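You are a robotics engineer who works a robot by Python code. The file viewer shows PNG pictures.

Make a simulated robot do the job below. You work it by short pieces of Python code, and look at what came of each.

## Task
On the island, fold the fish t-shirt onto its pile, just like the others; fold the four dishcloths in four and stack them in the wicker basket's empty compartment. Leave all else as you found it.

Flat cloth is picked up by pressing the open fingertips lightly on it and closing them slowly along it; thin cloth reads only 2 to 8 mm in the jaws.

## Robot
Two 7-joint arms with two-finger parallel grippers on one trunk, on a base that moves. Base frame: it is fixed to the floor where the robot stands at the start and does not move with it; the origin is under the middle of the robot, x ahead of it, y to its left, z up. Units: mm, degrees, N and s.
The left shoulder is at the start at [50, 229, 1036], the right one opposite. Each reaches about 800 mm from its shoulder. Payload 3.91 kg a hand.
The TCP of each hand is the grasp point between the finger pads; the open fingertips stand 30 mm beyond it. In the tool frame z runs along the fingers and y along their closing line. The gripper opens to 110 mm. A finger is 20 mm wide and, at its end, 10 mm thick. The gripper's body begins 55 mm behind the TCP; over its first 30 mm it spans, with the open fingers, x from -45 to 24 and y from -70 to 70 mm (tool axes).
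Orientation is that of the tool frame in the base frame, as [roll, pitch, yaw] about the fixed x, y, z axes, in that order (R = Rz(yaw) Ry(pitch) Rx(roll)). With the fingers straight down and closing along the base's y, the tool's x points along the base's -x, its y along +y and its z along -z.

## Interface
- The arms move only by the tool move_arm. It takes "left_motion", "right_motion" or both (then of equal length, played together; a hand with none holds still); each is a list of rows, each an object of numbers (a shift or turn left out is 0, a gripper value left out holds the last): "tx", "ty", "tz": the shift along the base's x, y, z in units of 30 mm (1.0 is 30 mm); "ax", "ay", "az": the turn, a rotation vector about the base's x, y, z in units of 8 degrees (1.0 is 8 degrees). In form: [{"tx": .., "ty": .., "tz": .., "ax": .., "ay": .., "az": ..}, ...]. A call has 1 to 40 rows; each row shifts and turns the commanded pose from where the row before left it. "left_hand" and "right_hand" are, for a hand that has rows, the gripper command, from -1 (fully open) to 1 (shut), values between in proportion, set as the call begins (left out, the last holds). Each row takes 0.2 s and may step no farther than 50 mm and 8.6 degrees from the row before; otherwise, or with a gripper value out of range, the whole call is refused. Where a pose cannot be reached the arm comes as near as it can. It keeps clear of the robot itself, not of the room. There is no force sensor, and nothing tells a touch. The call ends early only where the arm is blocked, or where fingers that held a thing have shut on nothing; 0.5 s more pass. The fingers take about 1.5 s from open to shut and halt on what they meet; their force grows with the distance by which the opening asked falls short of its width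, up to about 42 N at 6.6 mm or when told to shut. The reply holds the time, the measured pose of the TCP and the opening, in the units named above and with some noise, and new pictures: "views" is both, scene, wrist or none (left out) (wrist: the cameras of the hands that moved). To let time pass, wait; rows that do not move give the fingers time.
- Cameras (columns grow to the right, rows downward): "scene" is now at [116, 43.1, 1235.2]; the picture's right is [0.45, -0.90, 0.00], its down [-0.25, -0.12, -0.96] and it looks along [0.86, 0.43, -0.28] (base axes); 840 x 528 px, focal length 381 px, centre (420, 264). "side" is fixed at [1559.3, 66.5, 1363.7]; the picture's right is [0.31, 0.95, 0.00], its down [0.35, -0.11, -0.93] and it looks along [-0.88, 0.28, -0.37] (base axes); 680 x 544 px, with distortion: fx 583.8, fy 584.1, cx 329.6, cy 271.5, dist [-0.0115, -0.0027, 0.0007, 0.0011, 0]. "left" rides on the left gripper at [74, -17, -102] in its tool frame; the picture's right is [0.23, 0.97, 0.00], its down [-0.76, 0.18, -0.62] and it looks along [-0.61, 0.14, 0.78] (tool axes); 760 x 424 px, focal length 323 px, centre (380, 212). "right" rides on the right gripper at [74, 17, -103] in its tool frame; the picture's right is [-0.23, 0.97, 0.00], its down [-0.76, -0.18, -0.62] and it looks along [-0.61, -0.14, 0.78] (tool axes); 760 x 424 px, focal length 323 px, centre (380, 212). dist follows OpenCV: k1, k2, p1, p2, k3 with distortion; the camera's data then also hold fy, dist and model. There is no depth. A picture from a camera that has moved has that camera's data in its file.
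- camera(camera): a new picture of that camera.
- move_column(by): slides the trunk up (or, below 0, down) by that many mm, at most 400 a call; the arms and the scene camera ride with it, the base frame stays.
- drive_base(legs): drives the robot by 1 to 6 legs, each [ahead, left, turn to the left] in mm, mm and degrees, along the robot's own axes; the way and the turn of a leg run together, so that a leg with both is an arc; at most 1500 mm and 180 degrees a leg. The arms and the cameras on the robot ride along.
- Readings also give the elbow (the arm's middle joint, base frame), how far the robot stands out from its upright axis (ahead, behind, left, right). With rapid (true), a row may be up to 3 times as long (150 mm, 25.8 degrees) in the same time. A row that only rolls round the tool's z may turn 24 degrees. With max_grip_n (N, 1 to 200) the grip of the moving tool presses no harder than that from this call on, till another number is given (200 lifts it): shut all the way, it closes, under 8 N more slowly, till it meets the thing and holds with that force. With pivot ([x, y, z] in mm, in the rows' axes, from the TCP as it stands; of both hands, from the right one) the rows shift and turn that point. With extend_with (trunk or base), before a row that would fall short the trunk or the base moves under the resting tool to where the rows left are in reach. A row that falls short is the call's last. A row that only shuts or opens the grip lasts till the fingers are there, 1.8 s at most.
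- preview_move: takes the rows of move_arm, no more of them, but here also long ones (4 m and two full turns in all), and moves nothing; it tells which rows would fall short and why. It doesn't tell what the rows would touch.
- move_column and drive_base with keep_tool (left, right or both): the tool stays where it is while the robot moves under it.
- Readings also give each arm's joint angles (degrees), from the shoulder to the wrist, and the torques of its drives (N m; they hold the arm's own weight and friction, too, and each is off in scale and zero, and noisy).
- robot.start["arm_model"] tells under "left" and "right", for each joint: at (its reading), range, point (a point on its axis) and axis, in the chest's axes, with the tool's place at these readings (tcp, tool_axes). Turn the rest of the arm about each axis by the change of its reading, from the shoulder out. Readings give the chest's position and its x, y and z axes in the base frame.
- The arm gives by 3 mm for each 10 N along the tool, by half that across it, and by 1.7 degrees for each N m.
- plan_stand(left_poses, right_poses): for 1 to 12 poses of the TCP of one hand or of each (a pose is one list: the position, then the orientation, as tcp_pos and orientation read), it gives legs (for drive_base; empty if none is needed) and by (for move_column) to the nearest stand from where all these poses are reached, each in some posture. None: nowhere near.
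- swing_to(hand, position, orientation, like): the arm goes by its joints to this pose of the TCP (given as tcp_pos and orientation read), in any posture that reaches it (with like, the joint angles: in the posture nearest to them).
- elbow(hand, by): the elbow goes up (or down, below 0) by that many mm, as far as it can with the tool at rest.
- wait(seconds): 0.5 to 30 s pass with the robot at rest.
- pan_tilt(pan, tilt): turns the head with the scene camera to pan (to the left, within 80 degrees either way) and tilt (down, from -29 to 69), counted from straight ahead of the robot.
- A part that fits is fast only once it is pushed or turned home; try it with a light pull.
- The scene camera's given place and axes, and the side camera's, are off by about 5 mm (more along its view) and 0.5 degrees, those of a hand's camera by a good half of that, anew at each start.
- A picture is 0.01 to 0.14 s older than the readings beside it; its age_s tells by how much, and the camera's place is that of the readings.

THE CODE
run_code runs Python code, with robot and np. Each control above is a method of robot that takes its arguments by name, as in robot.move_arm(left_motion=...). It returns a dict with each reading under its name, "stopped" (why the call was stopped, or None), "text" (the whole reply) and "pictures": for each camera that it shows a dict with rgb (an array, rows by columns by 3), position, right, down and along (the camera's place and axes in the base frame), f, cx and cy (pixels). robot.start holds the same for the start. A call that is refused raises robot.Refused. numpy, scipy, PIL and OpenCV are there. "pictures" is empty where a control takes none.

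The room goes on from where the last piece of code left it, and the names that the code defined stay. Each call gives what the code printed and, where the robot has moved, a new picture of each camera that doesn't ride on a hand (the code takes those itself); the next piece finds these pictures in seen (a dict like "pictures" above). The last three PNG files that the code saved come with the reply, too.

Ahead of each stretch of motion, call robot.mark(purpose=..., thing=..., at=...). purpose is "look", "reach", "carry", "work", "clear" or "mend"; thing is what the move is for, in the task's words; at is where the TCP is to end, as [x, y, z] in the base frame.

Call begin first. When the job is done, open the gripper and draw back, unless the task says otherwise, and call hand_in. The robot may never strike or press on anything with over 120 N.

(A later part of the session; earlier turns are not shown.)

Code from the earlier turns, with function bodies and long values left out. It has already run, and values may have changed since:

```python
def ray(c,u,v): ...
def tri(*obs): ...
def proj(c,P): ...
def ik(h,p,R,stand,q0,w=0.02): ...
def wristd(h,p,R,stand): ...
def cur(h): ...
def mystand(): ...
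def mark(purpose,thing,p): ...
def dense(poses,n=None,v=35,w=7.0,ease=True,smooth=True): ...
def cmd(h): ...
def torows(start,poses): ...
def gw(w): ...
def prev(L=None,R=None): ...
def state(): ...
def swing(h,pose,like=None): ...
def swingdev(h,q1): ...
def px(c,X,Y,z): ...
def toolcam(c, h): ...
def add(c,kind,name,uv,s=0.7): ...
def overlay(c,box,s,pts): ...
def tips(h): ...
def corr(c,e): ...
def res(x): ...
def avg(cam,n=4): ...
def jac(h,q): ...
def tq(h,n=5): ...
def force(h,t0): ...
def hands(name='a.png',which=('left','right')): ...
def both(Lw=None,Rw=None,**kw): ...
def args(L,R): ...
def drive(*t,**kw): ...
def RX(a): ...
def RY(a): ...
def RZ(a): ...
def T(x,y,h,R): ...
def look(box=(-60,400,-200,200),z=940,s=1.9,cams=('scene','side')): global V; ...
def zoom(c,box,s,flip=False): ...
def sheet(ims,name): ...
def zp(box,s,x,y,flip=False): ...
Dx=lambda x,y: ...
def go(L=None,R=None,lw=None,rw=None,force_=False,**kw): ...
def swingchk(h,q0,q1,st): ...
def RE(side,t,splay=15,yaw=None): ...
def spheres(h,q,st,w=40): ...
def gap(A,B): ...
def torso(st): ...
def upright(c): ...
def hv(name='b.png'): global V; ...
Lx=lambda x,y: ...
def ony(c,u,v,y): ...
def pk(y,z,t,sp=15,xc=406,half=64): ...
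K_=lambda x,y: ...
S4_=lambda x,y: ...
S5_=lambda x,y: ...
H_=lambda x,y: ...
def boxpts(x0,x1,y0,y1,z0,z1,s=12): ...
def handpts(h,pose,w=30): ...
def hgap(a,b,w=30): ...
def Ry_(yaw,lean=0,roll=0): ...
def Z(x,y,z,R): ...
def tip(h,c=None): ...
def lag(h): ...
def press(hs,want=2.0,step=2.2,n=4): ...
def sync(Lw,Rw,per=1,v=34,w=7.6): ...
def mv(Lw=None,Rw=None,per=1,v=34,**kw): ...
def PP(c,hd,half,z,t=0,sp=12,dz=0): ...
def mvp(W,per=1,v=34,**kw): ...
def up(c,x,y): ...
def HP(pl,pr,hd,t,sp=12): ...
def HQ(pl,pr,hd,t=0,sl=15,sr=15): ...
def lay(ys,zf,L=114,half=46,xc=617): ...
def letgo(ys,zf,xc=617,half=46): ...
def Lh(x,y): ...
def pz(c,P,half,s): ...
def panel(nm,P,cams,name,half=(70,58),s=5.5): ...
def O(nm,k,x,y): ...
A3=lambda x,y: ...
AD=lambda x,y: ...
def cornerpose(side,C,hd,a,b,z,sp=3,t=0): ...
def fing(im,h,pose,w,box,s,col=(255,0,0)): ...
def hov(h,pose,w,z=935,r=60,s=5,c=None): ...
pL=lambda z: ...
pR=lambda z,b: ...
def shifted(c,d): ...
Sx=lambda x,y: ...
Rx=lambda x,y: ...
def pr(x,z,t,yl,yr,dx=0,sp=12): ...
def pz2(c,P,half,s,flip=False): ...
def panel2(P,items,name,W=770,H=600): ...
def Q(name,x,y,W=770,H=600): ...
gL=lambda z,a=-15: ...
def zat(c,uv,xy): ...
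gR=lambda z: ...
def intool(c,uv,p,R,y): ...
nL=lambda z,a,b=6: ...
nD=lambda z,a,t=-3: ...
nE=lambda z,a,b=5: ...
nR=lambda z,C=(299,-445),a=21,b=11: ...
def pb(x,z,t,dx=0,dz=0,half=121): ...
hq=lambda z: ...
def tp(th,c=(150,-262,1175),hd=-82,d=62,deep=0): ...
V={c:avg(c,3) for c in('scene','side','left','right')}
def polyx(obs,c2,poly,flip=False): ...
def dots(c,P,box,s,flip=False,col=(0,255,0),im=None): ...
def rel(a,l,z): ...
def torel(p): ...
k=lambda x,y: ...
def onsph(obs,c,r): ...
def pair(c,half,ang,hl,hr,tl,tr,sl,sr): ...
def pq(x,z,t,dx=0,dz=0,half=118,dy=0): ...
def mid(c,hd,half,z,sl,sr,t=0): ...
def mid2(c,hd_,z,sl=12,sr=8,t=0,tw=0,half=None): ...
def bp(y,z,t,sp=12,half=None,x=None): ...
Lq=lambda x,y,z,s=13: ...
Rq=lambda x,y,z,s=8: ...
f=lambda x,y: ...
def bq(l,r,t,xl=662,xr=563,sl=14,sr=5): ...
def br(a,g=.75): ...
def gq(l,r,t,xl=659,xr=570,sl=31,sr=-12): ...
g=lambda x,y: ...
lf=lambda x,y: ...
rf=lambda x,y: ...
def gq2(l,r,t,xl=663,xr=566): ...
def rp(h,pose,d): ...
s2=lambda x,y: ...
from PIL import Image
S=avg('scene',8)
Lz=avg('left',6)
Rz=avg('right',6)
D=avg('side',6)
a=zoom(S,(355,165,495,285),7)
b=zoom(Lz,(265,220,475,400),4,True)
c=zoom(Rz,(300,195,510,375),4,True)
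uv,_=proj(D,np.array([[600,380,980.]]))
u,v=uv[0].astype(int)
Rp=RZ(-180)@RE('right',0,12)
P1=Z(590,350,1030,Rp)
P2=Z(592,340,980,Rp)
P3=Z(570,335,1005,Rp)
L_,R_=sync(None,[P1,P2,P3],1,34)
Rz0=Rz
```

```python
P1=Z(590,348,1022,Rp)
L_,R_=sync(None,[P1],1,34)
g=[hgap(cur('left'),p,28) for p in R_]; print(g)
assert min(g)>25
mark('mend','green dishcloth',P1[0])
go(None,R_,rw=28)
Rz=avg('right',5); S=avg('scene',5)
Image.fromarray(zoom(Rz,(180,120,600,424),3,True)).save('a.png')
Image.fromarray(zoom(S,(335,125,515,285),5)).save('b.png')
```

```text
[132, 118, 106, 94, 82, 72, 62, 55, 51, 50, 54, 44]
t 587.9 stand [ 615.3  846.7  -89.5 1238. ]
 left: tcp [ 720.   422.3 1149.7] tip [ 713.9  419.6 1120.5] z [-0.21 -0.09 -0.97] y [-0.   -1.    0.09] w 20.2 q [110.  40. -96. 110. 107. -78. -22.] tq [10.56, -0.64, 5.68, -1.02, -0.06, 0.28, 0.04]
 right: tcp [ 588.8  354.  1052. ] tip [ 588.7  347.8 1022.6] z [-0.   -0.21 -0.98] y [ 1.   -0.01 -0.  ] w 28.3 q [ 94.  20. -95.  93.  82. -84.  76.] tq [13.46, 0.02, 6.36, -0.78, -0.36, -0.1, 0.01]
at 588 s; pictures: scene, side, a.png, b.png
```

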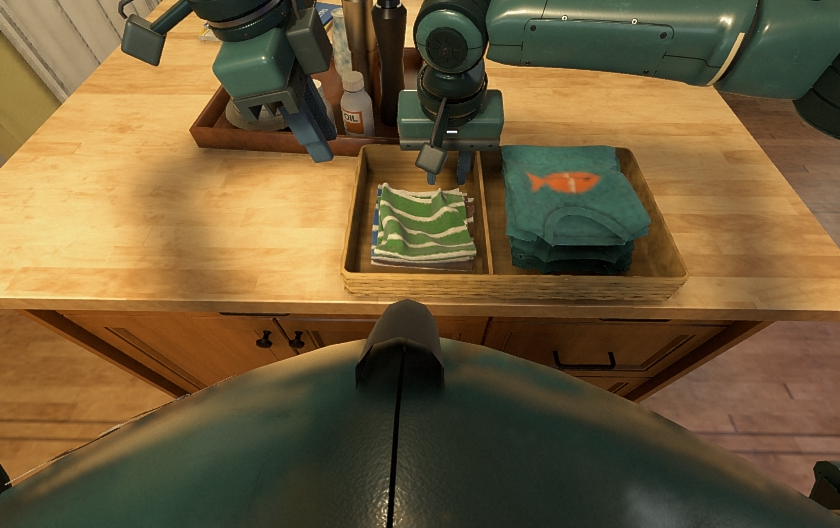

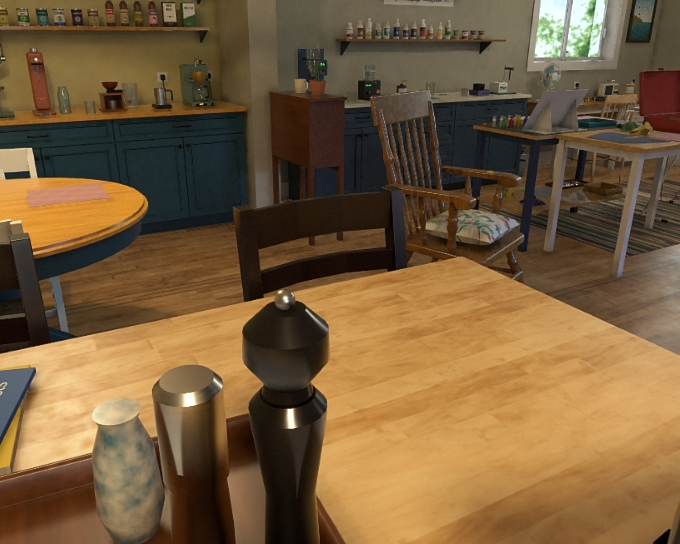

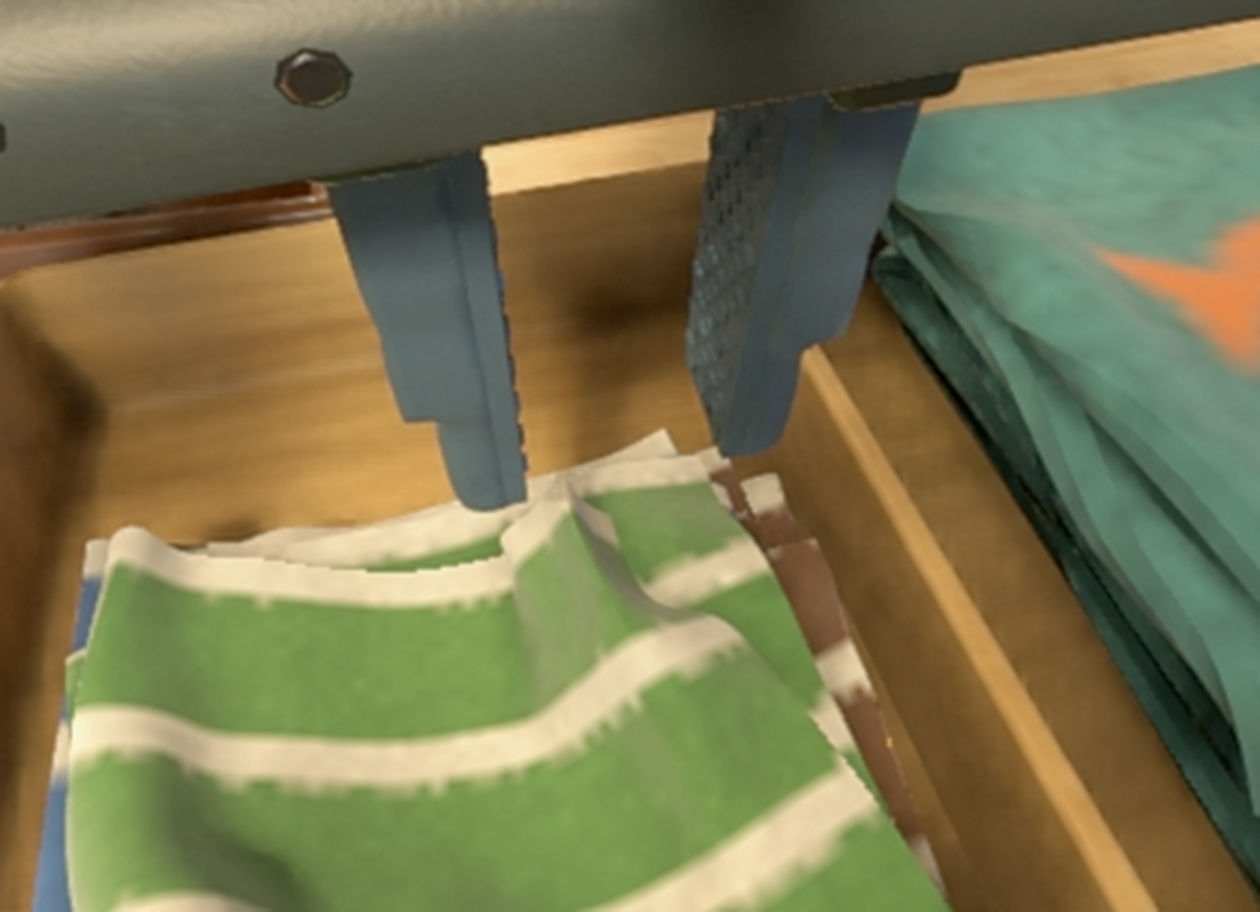

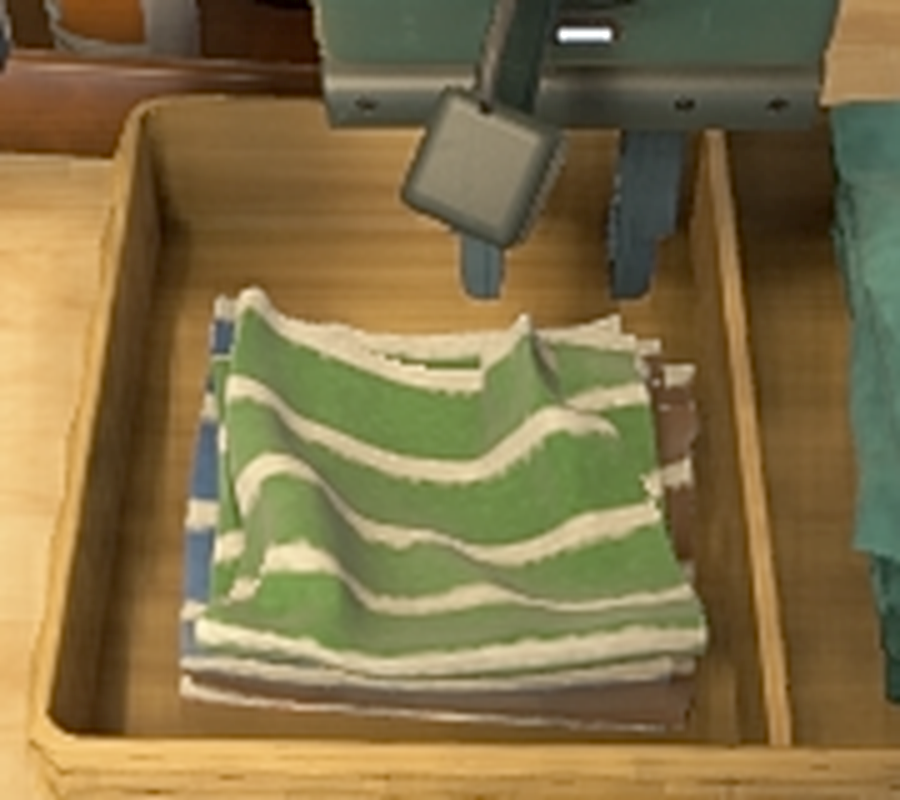

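```python
def n_(x,y): return up(Rz,180+x/3,120+y/3)
def o_(x,y): return up(Rz0,300+(x-846)/4,195+y/4)
print('apex hem',tri(n_(568,482),o_(1428,287)))
print('apex hem inner',tri(n_(573,503),o_(1403,290)))
print('corner',tri(n_(615,545),o_(1445,358)))
print('corner inner',tri(n_(620,558),o_(1417,368)))
print('ply2 corner',tri(n_(718,448),o_(1541,455)))
print('ply3 corner',tri(n_(665,430),o_(1577,440)))
print('stripe apex',tri(n_(668,635),o_(1290,340)))
print('scene apex',tri(n_(568,482),(S,335+524/5,125+316/5)))
print('scene valley',tri(n_(503,555),(S,335+480/5,125+372/5)))
print('scene left corner',tri(n_(130,528),(S,335+250/5,125+289/5)))
```

```text
apex hem (array([595.1, 330.5, 990.3]), [2.3, 2.3])
apex hem inner (array([595.2, 336.8, 991.1]), [1.7, 1.7])
corner (array([587.3, 327.7, 968.3]), [5.6, 5.6])
corner inner (array([586.8, 333.7, 968.4]), [3.4, 3.4])
ply2 corner (array([558.2, 312.2, 967.6]), [2.5, 2.5])
ply3 corner (array([565.8, 296. , 957.7]), [2.3, 2.3])
stripe apex (array([585.7, 368.3, 992.5]), [0.9, 0.9])
scene apex (array([592. , 322.2, 976.6]), [1.3, 1.3])
scene valley (array([606.3, 317.8, 949.2]), [2.9, 2.9])
scene left corner (array([672.3, 327.8, 994.4]), [2.0, 2.0])
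at 588 s; pictures: none, as the robot has not moved
```

```python
P2=Z(592,339,980,Rp)
mark('mend','green dishcloth',P2[0])
mv(None,[P2],2,quiet=True)
Ra=avg('right',2)
go(rw=0)
Rz=avg('right',4); S=avg('scene',4)
sheet([zoom(Ra,(240,170,520,400),3,True),zoom(Rz,(240,170,520,400),3,True)],'a.png')
```

```text
t 589.9 stand [ 615.2  846.7  -89.5 1238. ]
 left: tcp [ 720.   422.4 1149.1] tip [ 713.8  419.8 1119.9] z [-0.21 -0.09 -0.97] y [-0.   -1.    0.09] w 20.2 q [110.  40. -97. 110. 107. -78. -22.] tq [11.19, -0.93, 6.15, -1.39, 0.02, 0.19, 0.03]
 right: tcp [ 591.4  345.2 1009.3] tip [591.4 338.9 980. ] z [-0.   -0.21 -0.98] y [ 1.  0. -0.] w 2.1 q [ 89.  18. -97.  90.  78. -80.  75.] tq [14.17, 0.0, 6.08, -0.24, -0.27, 0.0, -0.02]
at 590 s; pictures: scene, side, a.png
```

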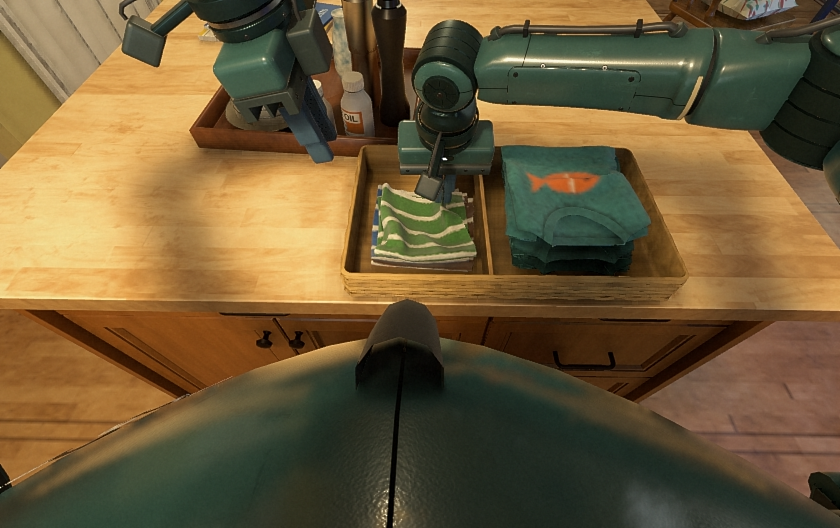

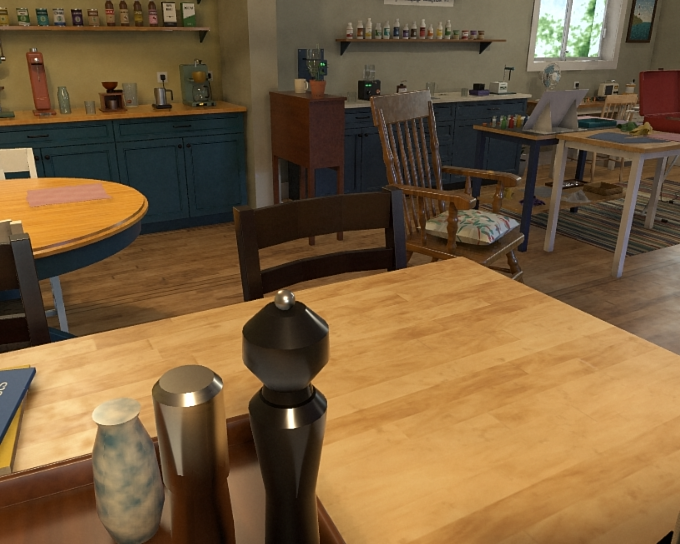

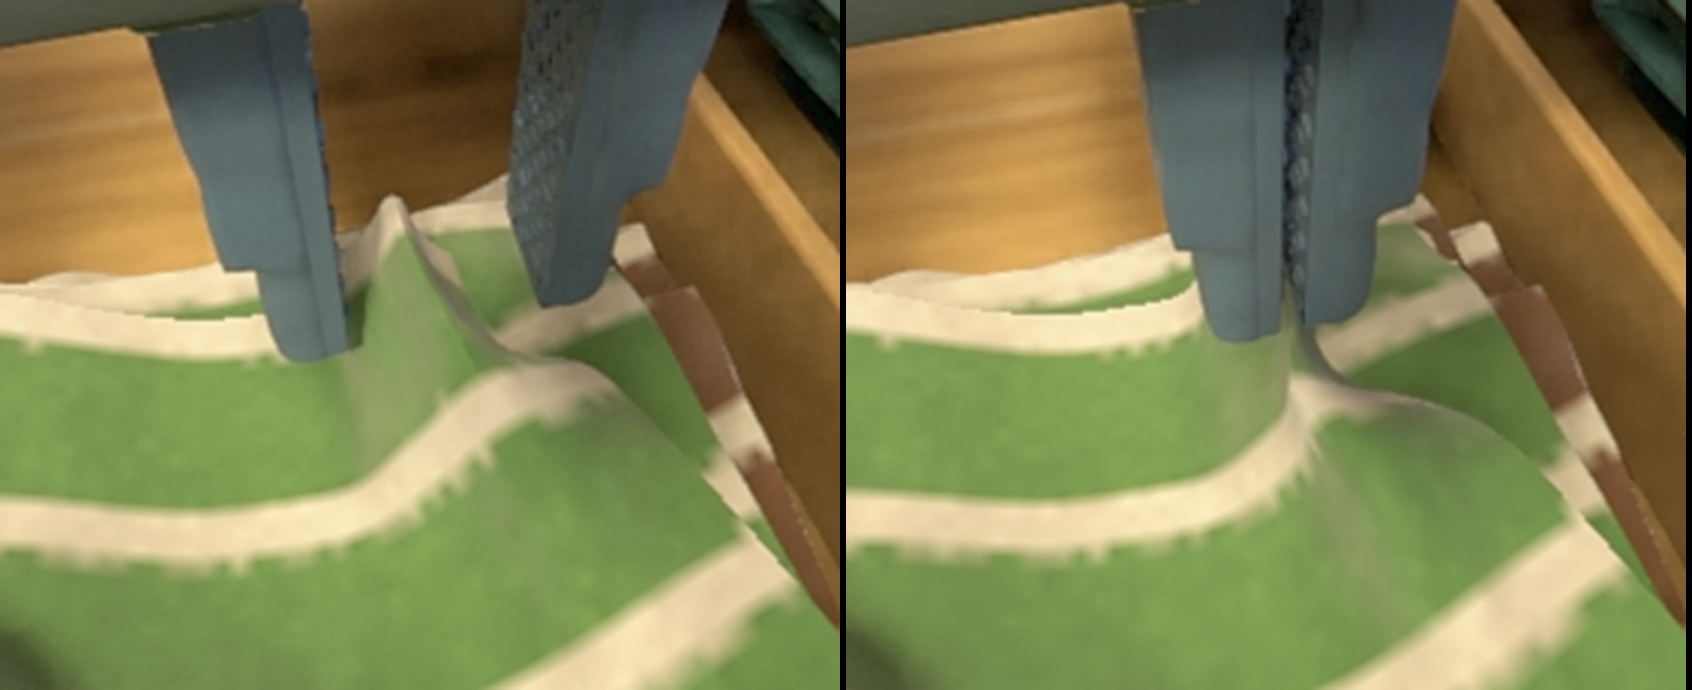

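```python
P3=Z(581,333,1002,Rp)
mark('mend','green dishcloth',P3[0])
mv(None,[Z(588,337,993,Rp),P3],[1,2])
Rz=avg('right',4); S=avg('scene',4); Lz=avg('left',4)
sheet([zoom(Rz,(160,170,520,424),3,True),zoom(Lz,(245,200,475,400),3.8,True)],'a.png')
Image.fromarray(zoom(S,(355,165,495,285),7)).save('b.png')
```

```text
t 590.8 stand [ 615.1  846.7  -89.5 1238. ]
 left: tcp [ 719.8  422.3 1149.1] tip [ 713.7  419.7 1119.9] z [-0.21 -0.09 -0.97] y [-0.   -1.    0.09] w 20.2 q [110.  40. -97. 110. 107. -78. -22.] tq [11.3, -0.78, 6.13, -1.38, 0.02, 0.18, 0.02]
 right: tcp [ 580.3  339.1 1031.8] tip [ 580.3  332.8 1002.5] z [ 0.   -0.21 -0.98] y [1. 0. 0.] w 2.3 q [ 91.  20. -95.  91.  79. -82.  72.] tq [14.4, 0.51, 6.21, -0.67, -0.21, -0.05, -0.07]
at 591 s; pictures: scene, side, a.png, b.png
```

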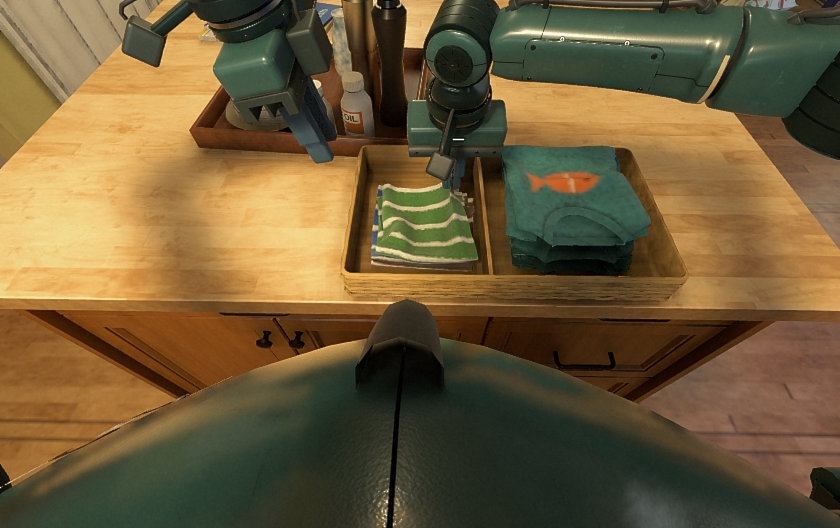

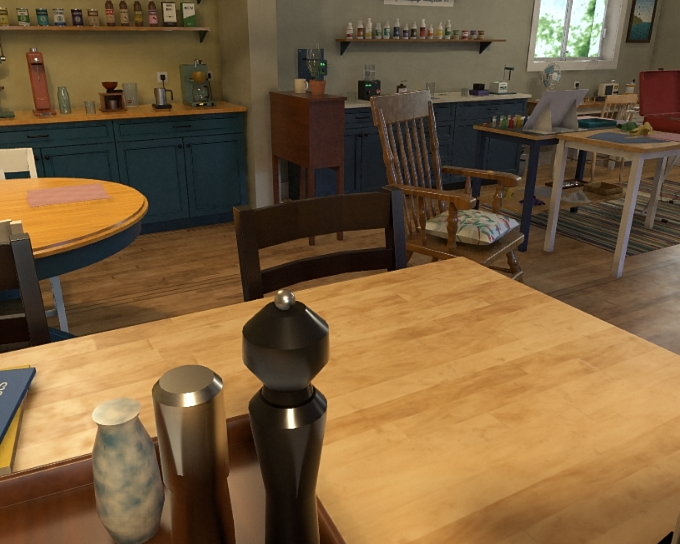

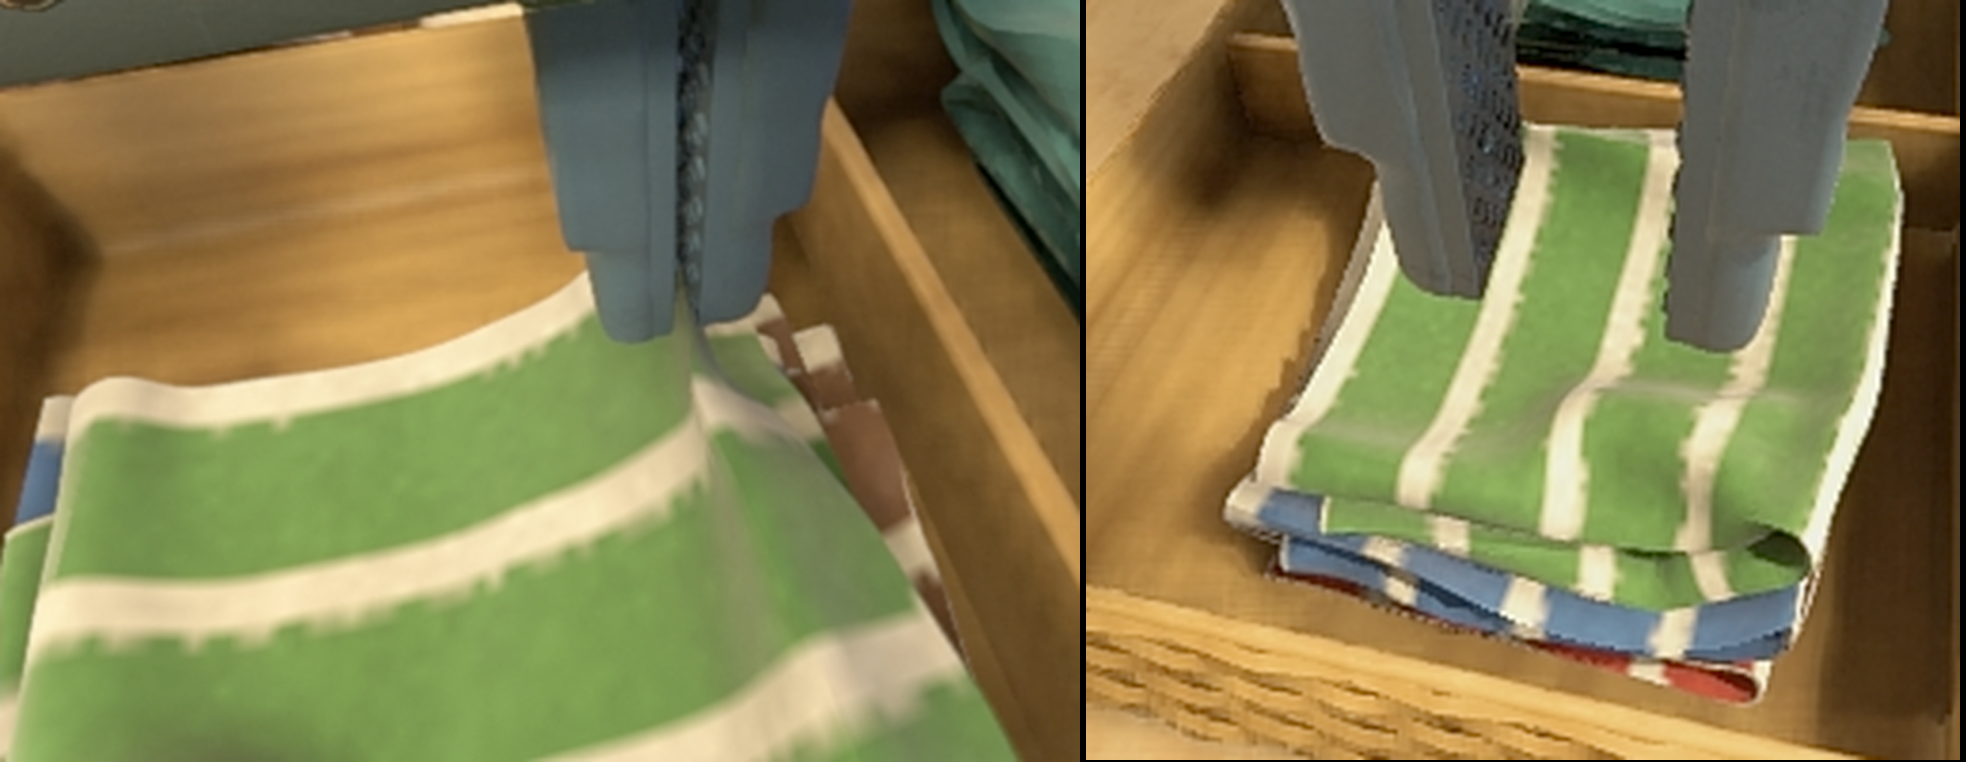

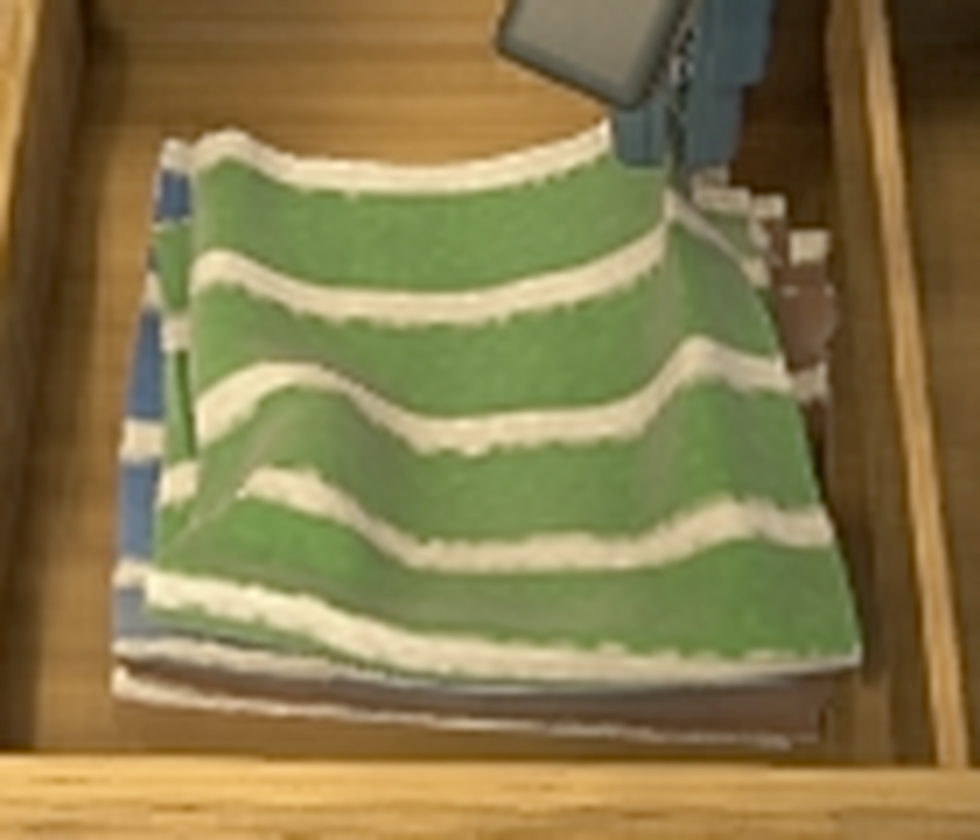

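```python
P4=Z(581,340,1045,Rp)
mark('clear','green dishcloth',P4[0])
go(None,[P3,P3,P3,Z(581,334,1012,Rp),Z(581,337,1030,Rp),P4],rw=36)
Rz=avg('right',4); S=avg('scene',6); Lz=avg('left',4)
sheet([zoom(Rz,(160,170,520,424),3,True),zoom(Lz,(245,200,475,400),3.8,True)],'a.png')
Image.fromarray(zoom(S,(355,165,495,285),7)).save('b.png')
```

```text
t 593.2 stand [ 615.2  846.6  -89.5 1238. ]
 left: tcp [ 719.8  422.3 1149. ] tip [ 713.7  419.7 1119.8] z [-0.21 -0.09 -0.97] y [-0.   -1.    0.09] w 20.2 q [110.  40. -97. 110. 107. -78. -22.] tq [11.01, -0.63, 6.23, -1.26, 0.05, 0.19, 0.03]
 right: tcp [ 580.1  346.6 1074.6] tip [ 580.1  340.4 1045.3] z [ 0.   -0.21 -0.98] y [1. 0. 0.] w 36.3 q [ 96.  21. -93.  93.  84. -85.  73.] tq [13.37, 0.16, 6.29, -1.06, -0.27, 0.0, -0.03]
at 593 s; pictures: scene, side, a.png, b.png
```

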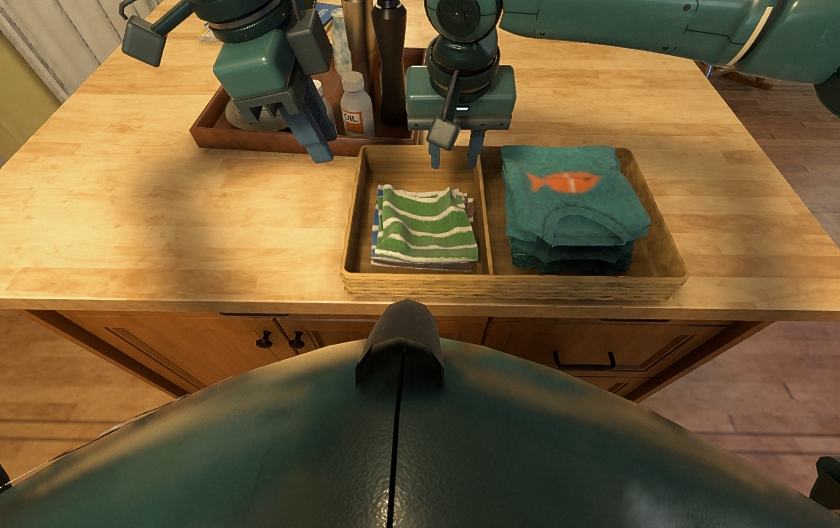

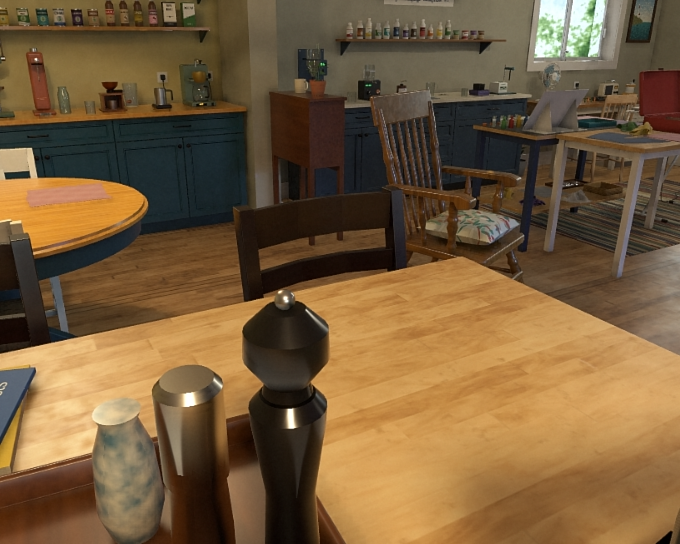

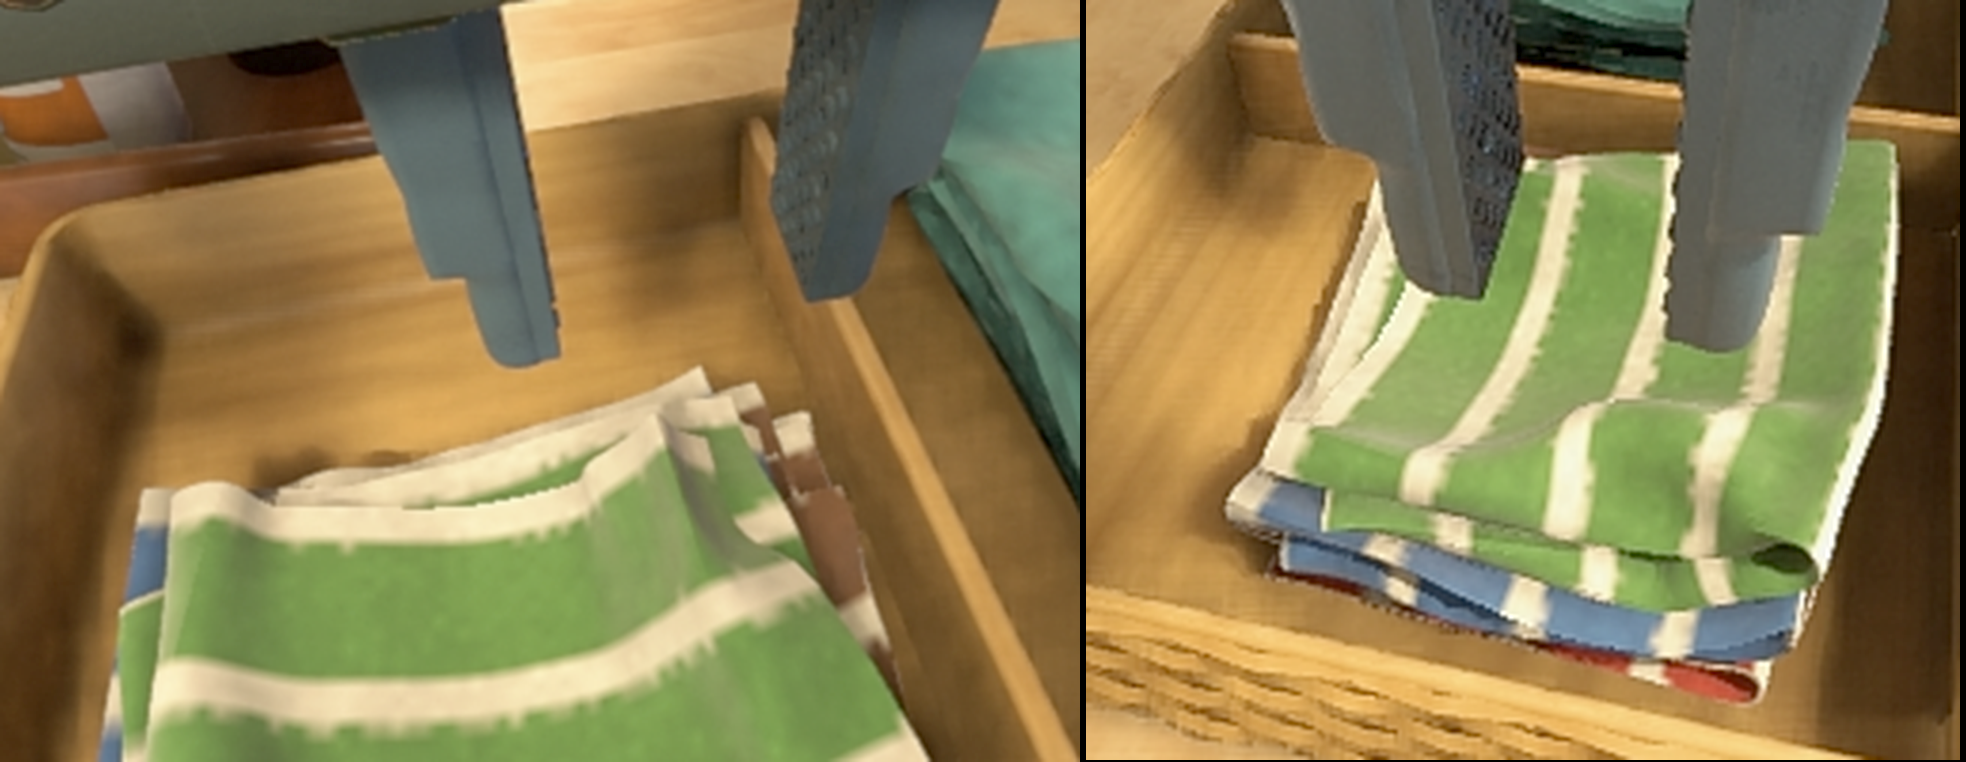

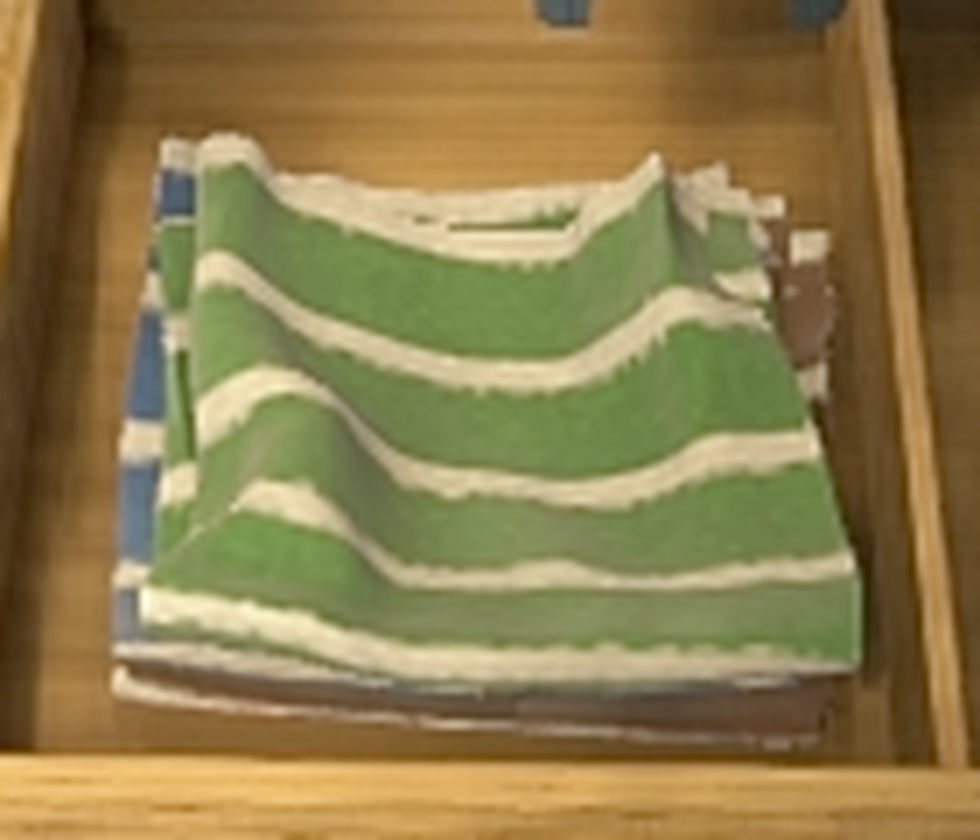

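```python
def n_(x,y): return up(Rz,160+x/3,170+y/3)
def s_(x,y): return (S,355+x/7,165+y/7)
def onz(o,z):
    p,d=ray(*o); return (p+d*(z-p[2])/d[2]).round(1)
print('apex',tri(n_(660,412),s_(655,155)),onz(n_(660,412),990))
print('corner',onz(n_(712,455),970),onz(n_(715,472),970))
print('ply2 corner',onz(n_(733,395),967))
print('ply3 corner',onz(n_(703,367),960),onz(n_(703,367),965))
print('ply? corner',onz(n_(757,384),958))
Image.fromarray(zoom(Rz,(330,270,450,390),8,True)).save('a.png')
Image.fromarray(zoom(S,(480,130,700,300),5)).save('b.png')
```

```text
apex (array([579.1, 321.9, 979. ]), [1.5, 1.5]) [581.7 329.3 990. ]
corner [571.1 329.5 970. ] [571.6 333.5 970. ]
ply2 corner [561.9 314.  967. ]
ply3 corner [565.5 299.7 960. ] [566.3 303.3 965. ]
ply? corner [553.6 306.5 958. ]
at 593 s; pictures: a.png, b.png
```

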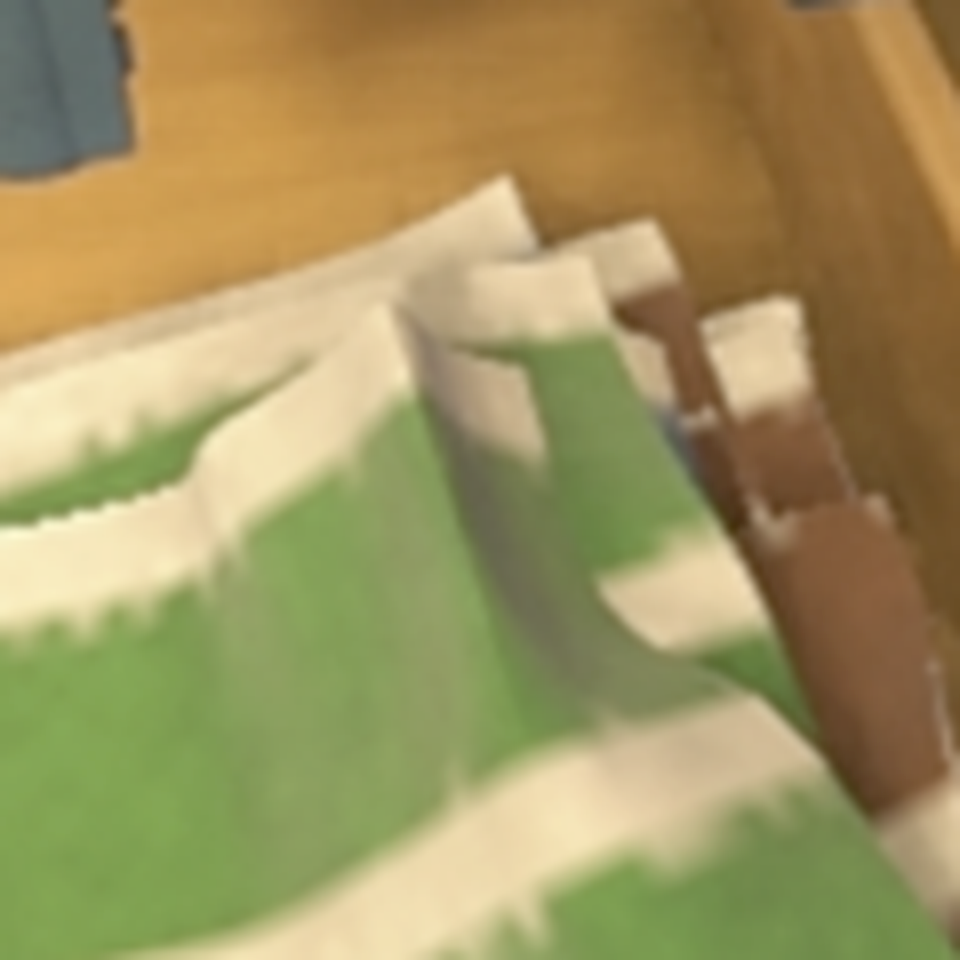

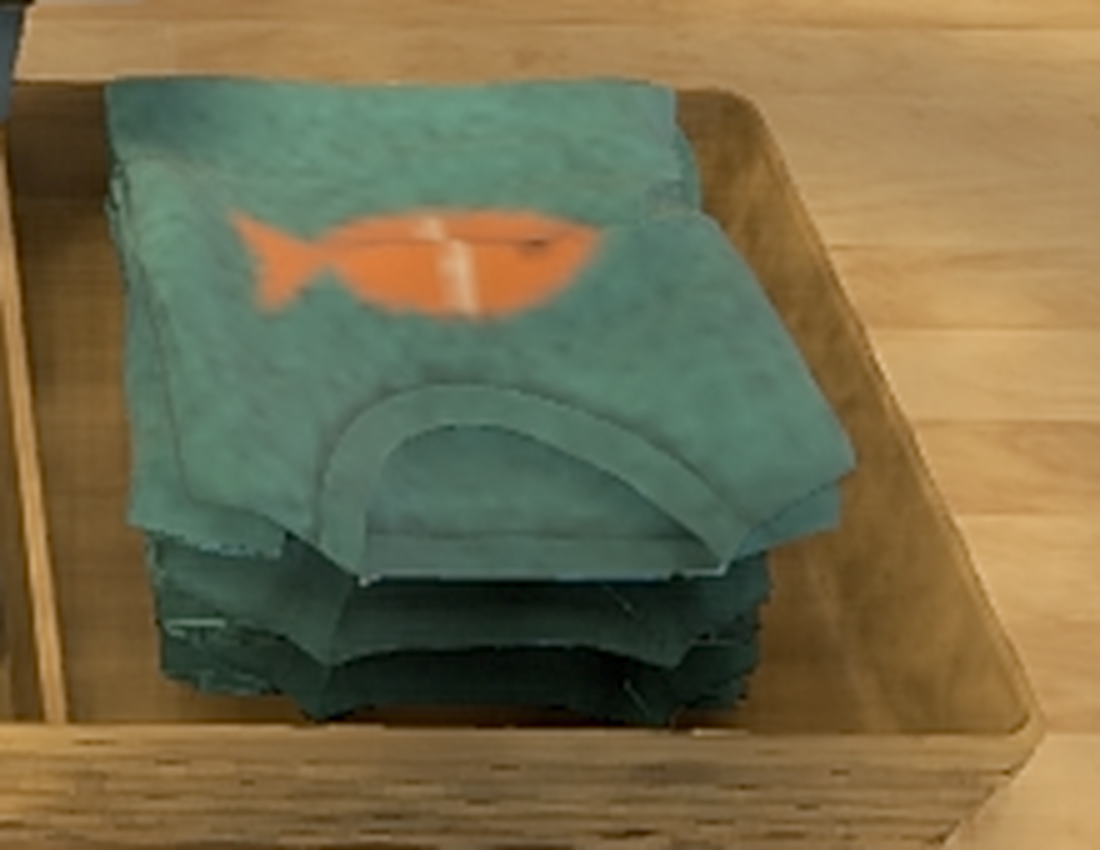

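```python
PR=Z(500,425,1150,Rp); PL=Z(735,440,1150,cmd('left')[1])
L_,R_=sync([PL],[PR],1,34)
print([hgap(a,b,110) for a,b in zip(L_,R_)])
prev(L_,R_)
assert min(hgap(a,b,110) for a,b in zip(L_,R_))>20
mark('clear','dishcloths',PR[0])
go(L_,R_,lw=110,rw=110)
S=avg('scene',6); Rz=avg('right',4); Lz=avg('left',4)
Image.fromarray(zoom(S,(330,130,700,310),4)).save('a.png')
sheet([upright(Lz),upright(Rz)],'b.png')
```

```text
[60, 78, 98, 119, 139]
PREVIEW every row is in reach
t 594.7 stand [ 615.5  846.2  -89.5 1237.3]
 left: tcp [ 740.3  442.3 1179.1] tip [ 734.1  439.7 1149.9] z [-0.21 -0.09 -0.97] y [-0.   -1.    0.09] w 109.6 q [114.  44. -94. 113. 110. -82. -22.] tq [10.42, -1.57, 6.23, -1.76, 0.1, 0.11, -0.05]
 right: tcp [ 499.6  431.2 1179.4] tip [ 499.6  425.  1150. ] z [ 0.   -0.21 -0.98] y [1. 0. 0.] w 110.0 q [107.  39. -85. 114.  97. -96.  77.] tq [10.96, -0.69, 5.42, -2.25, -0.25, -0.08, -0.07]
at 595 s; pictures: scene, side, a.png, b.png
```

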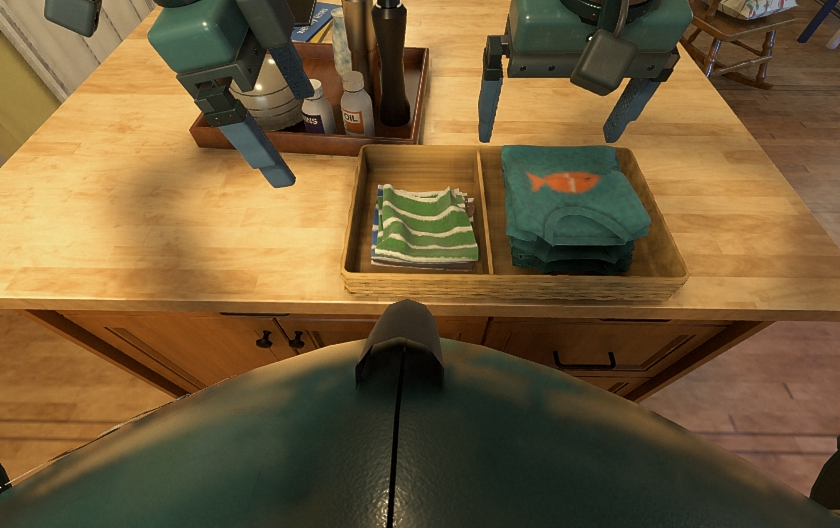

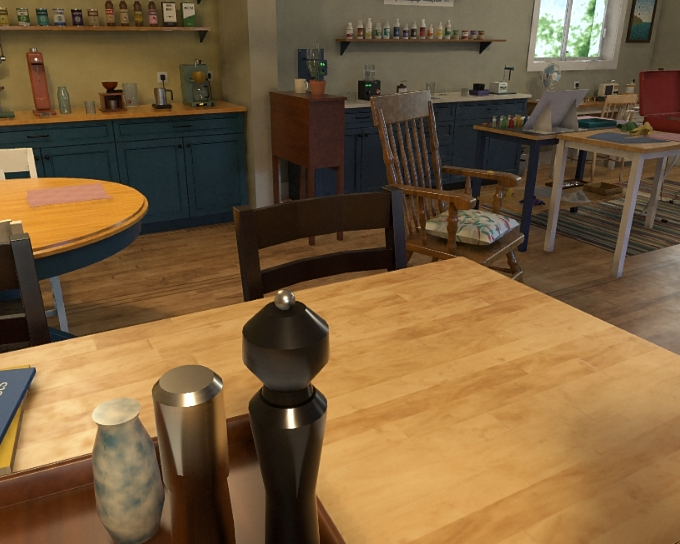

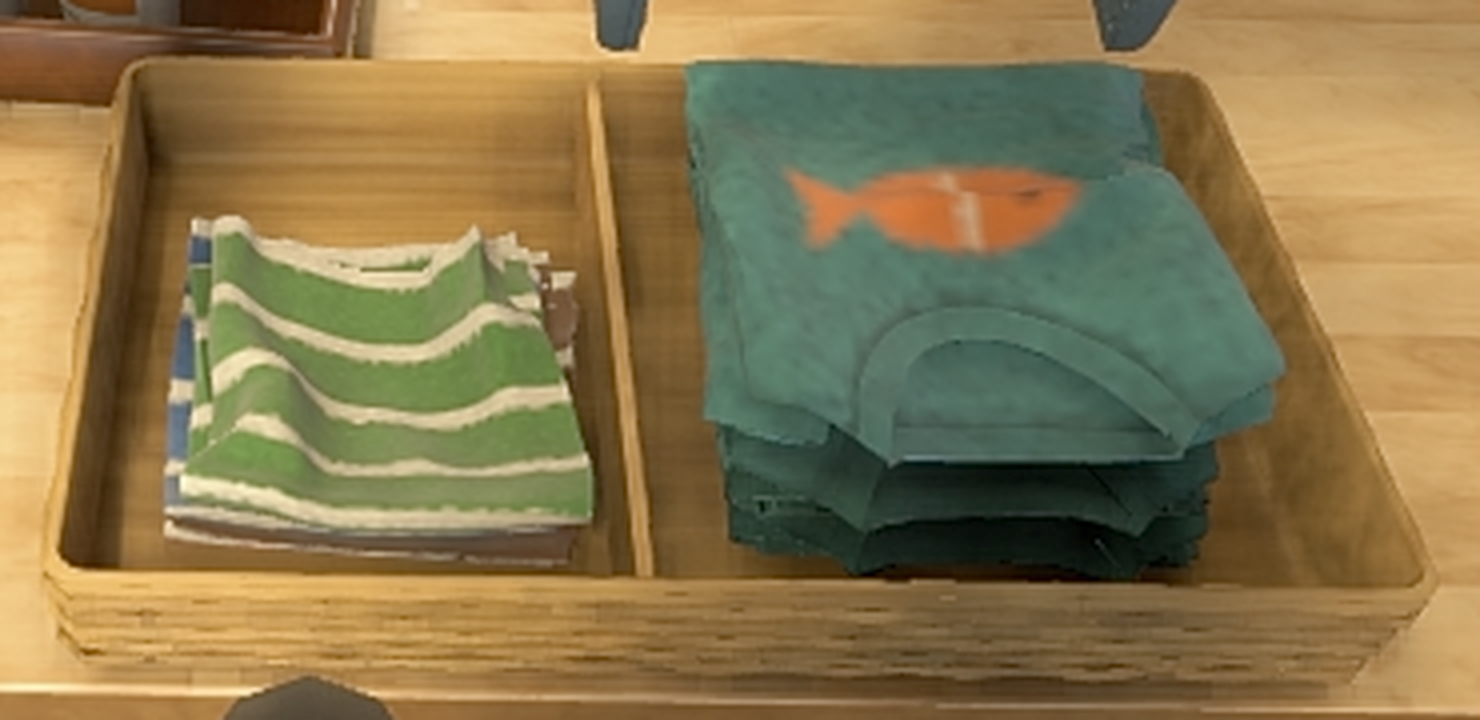

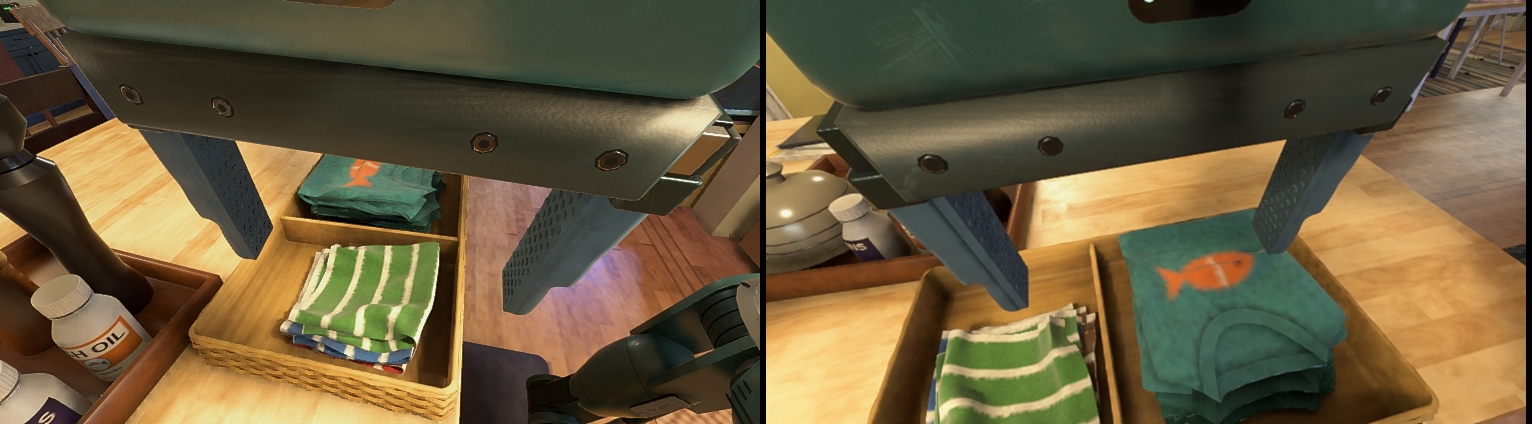

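Request:
hand_in()

```text
Handed in.
```

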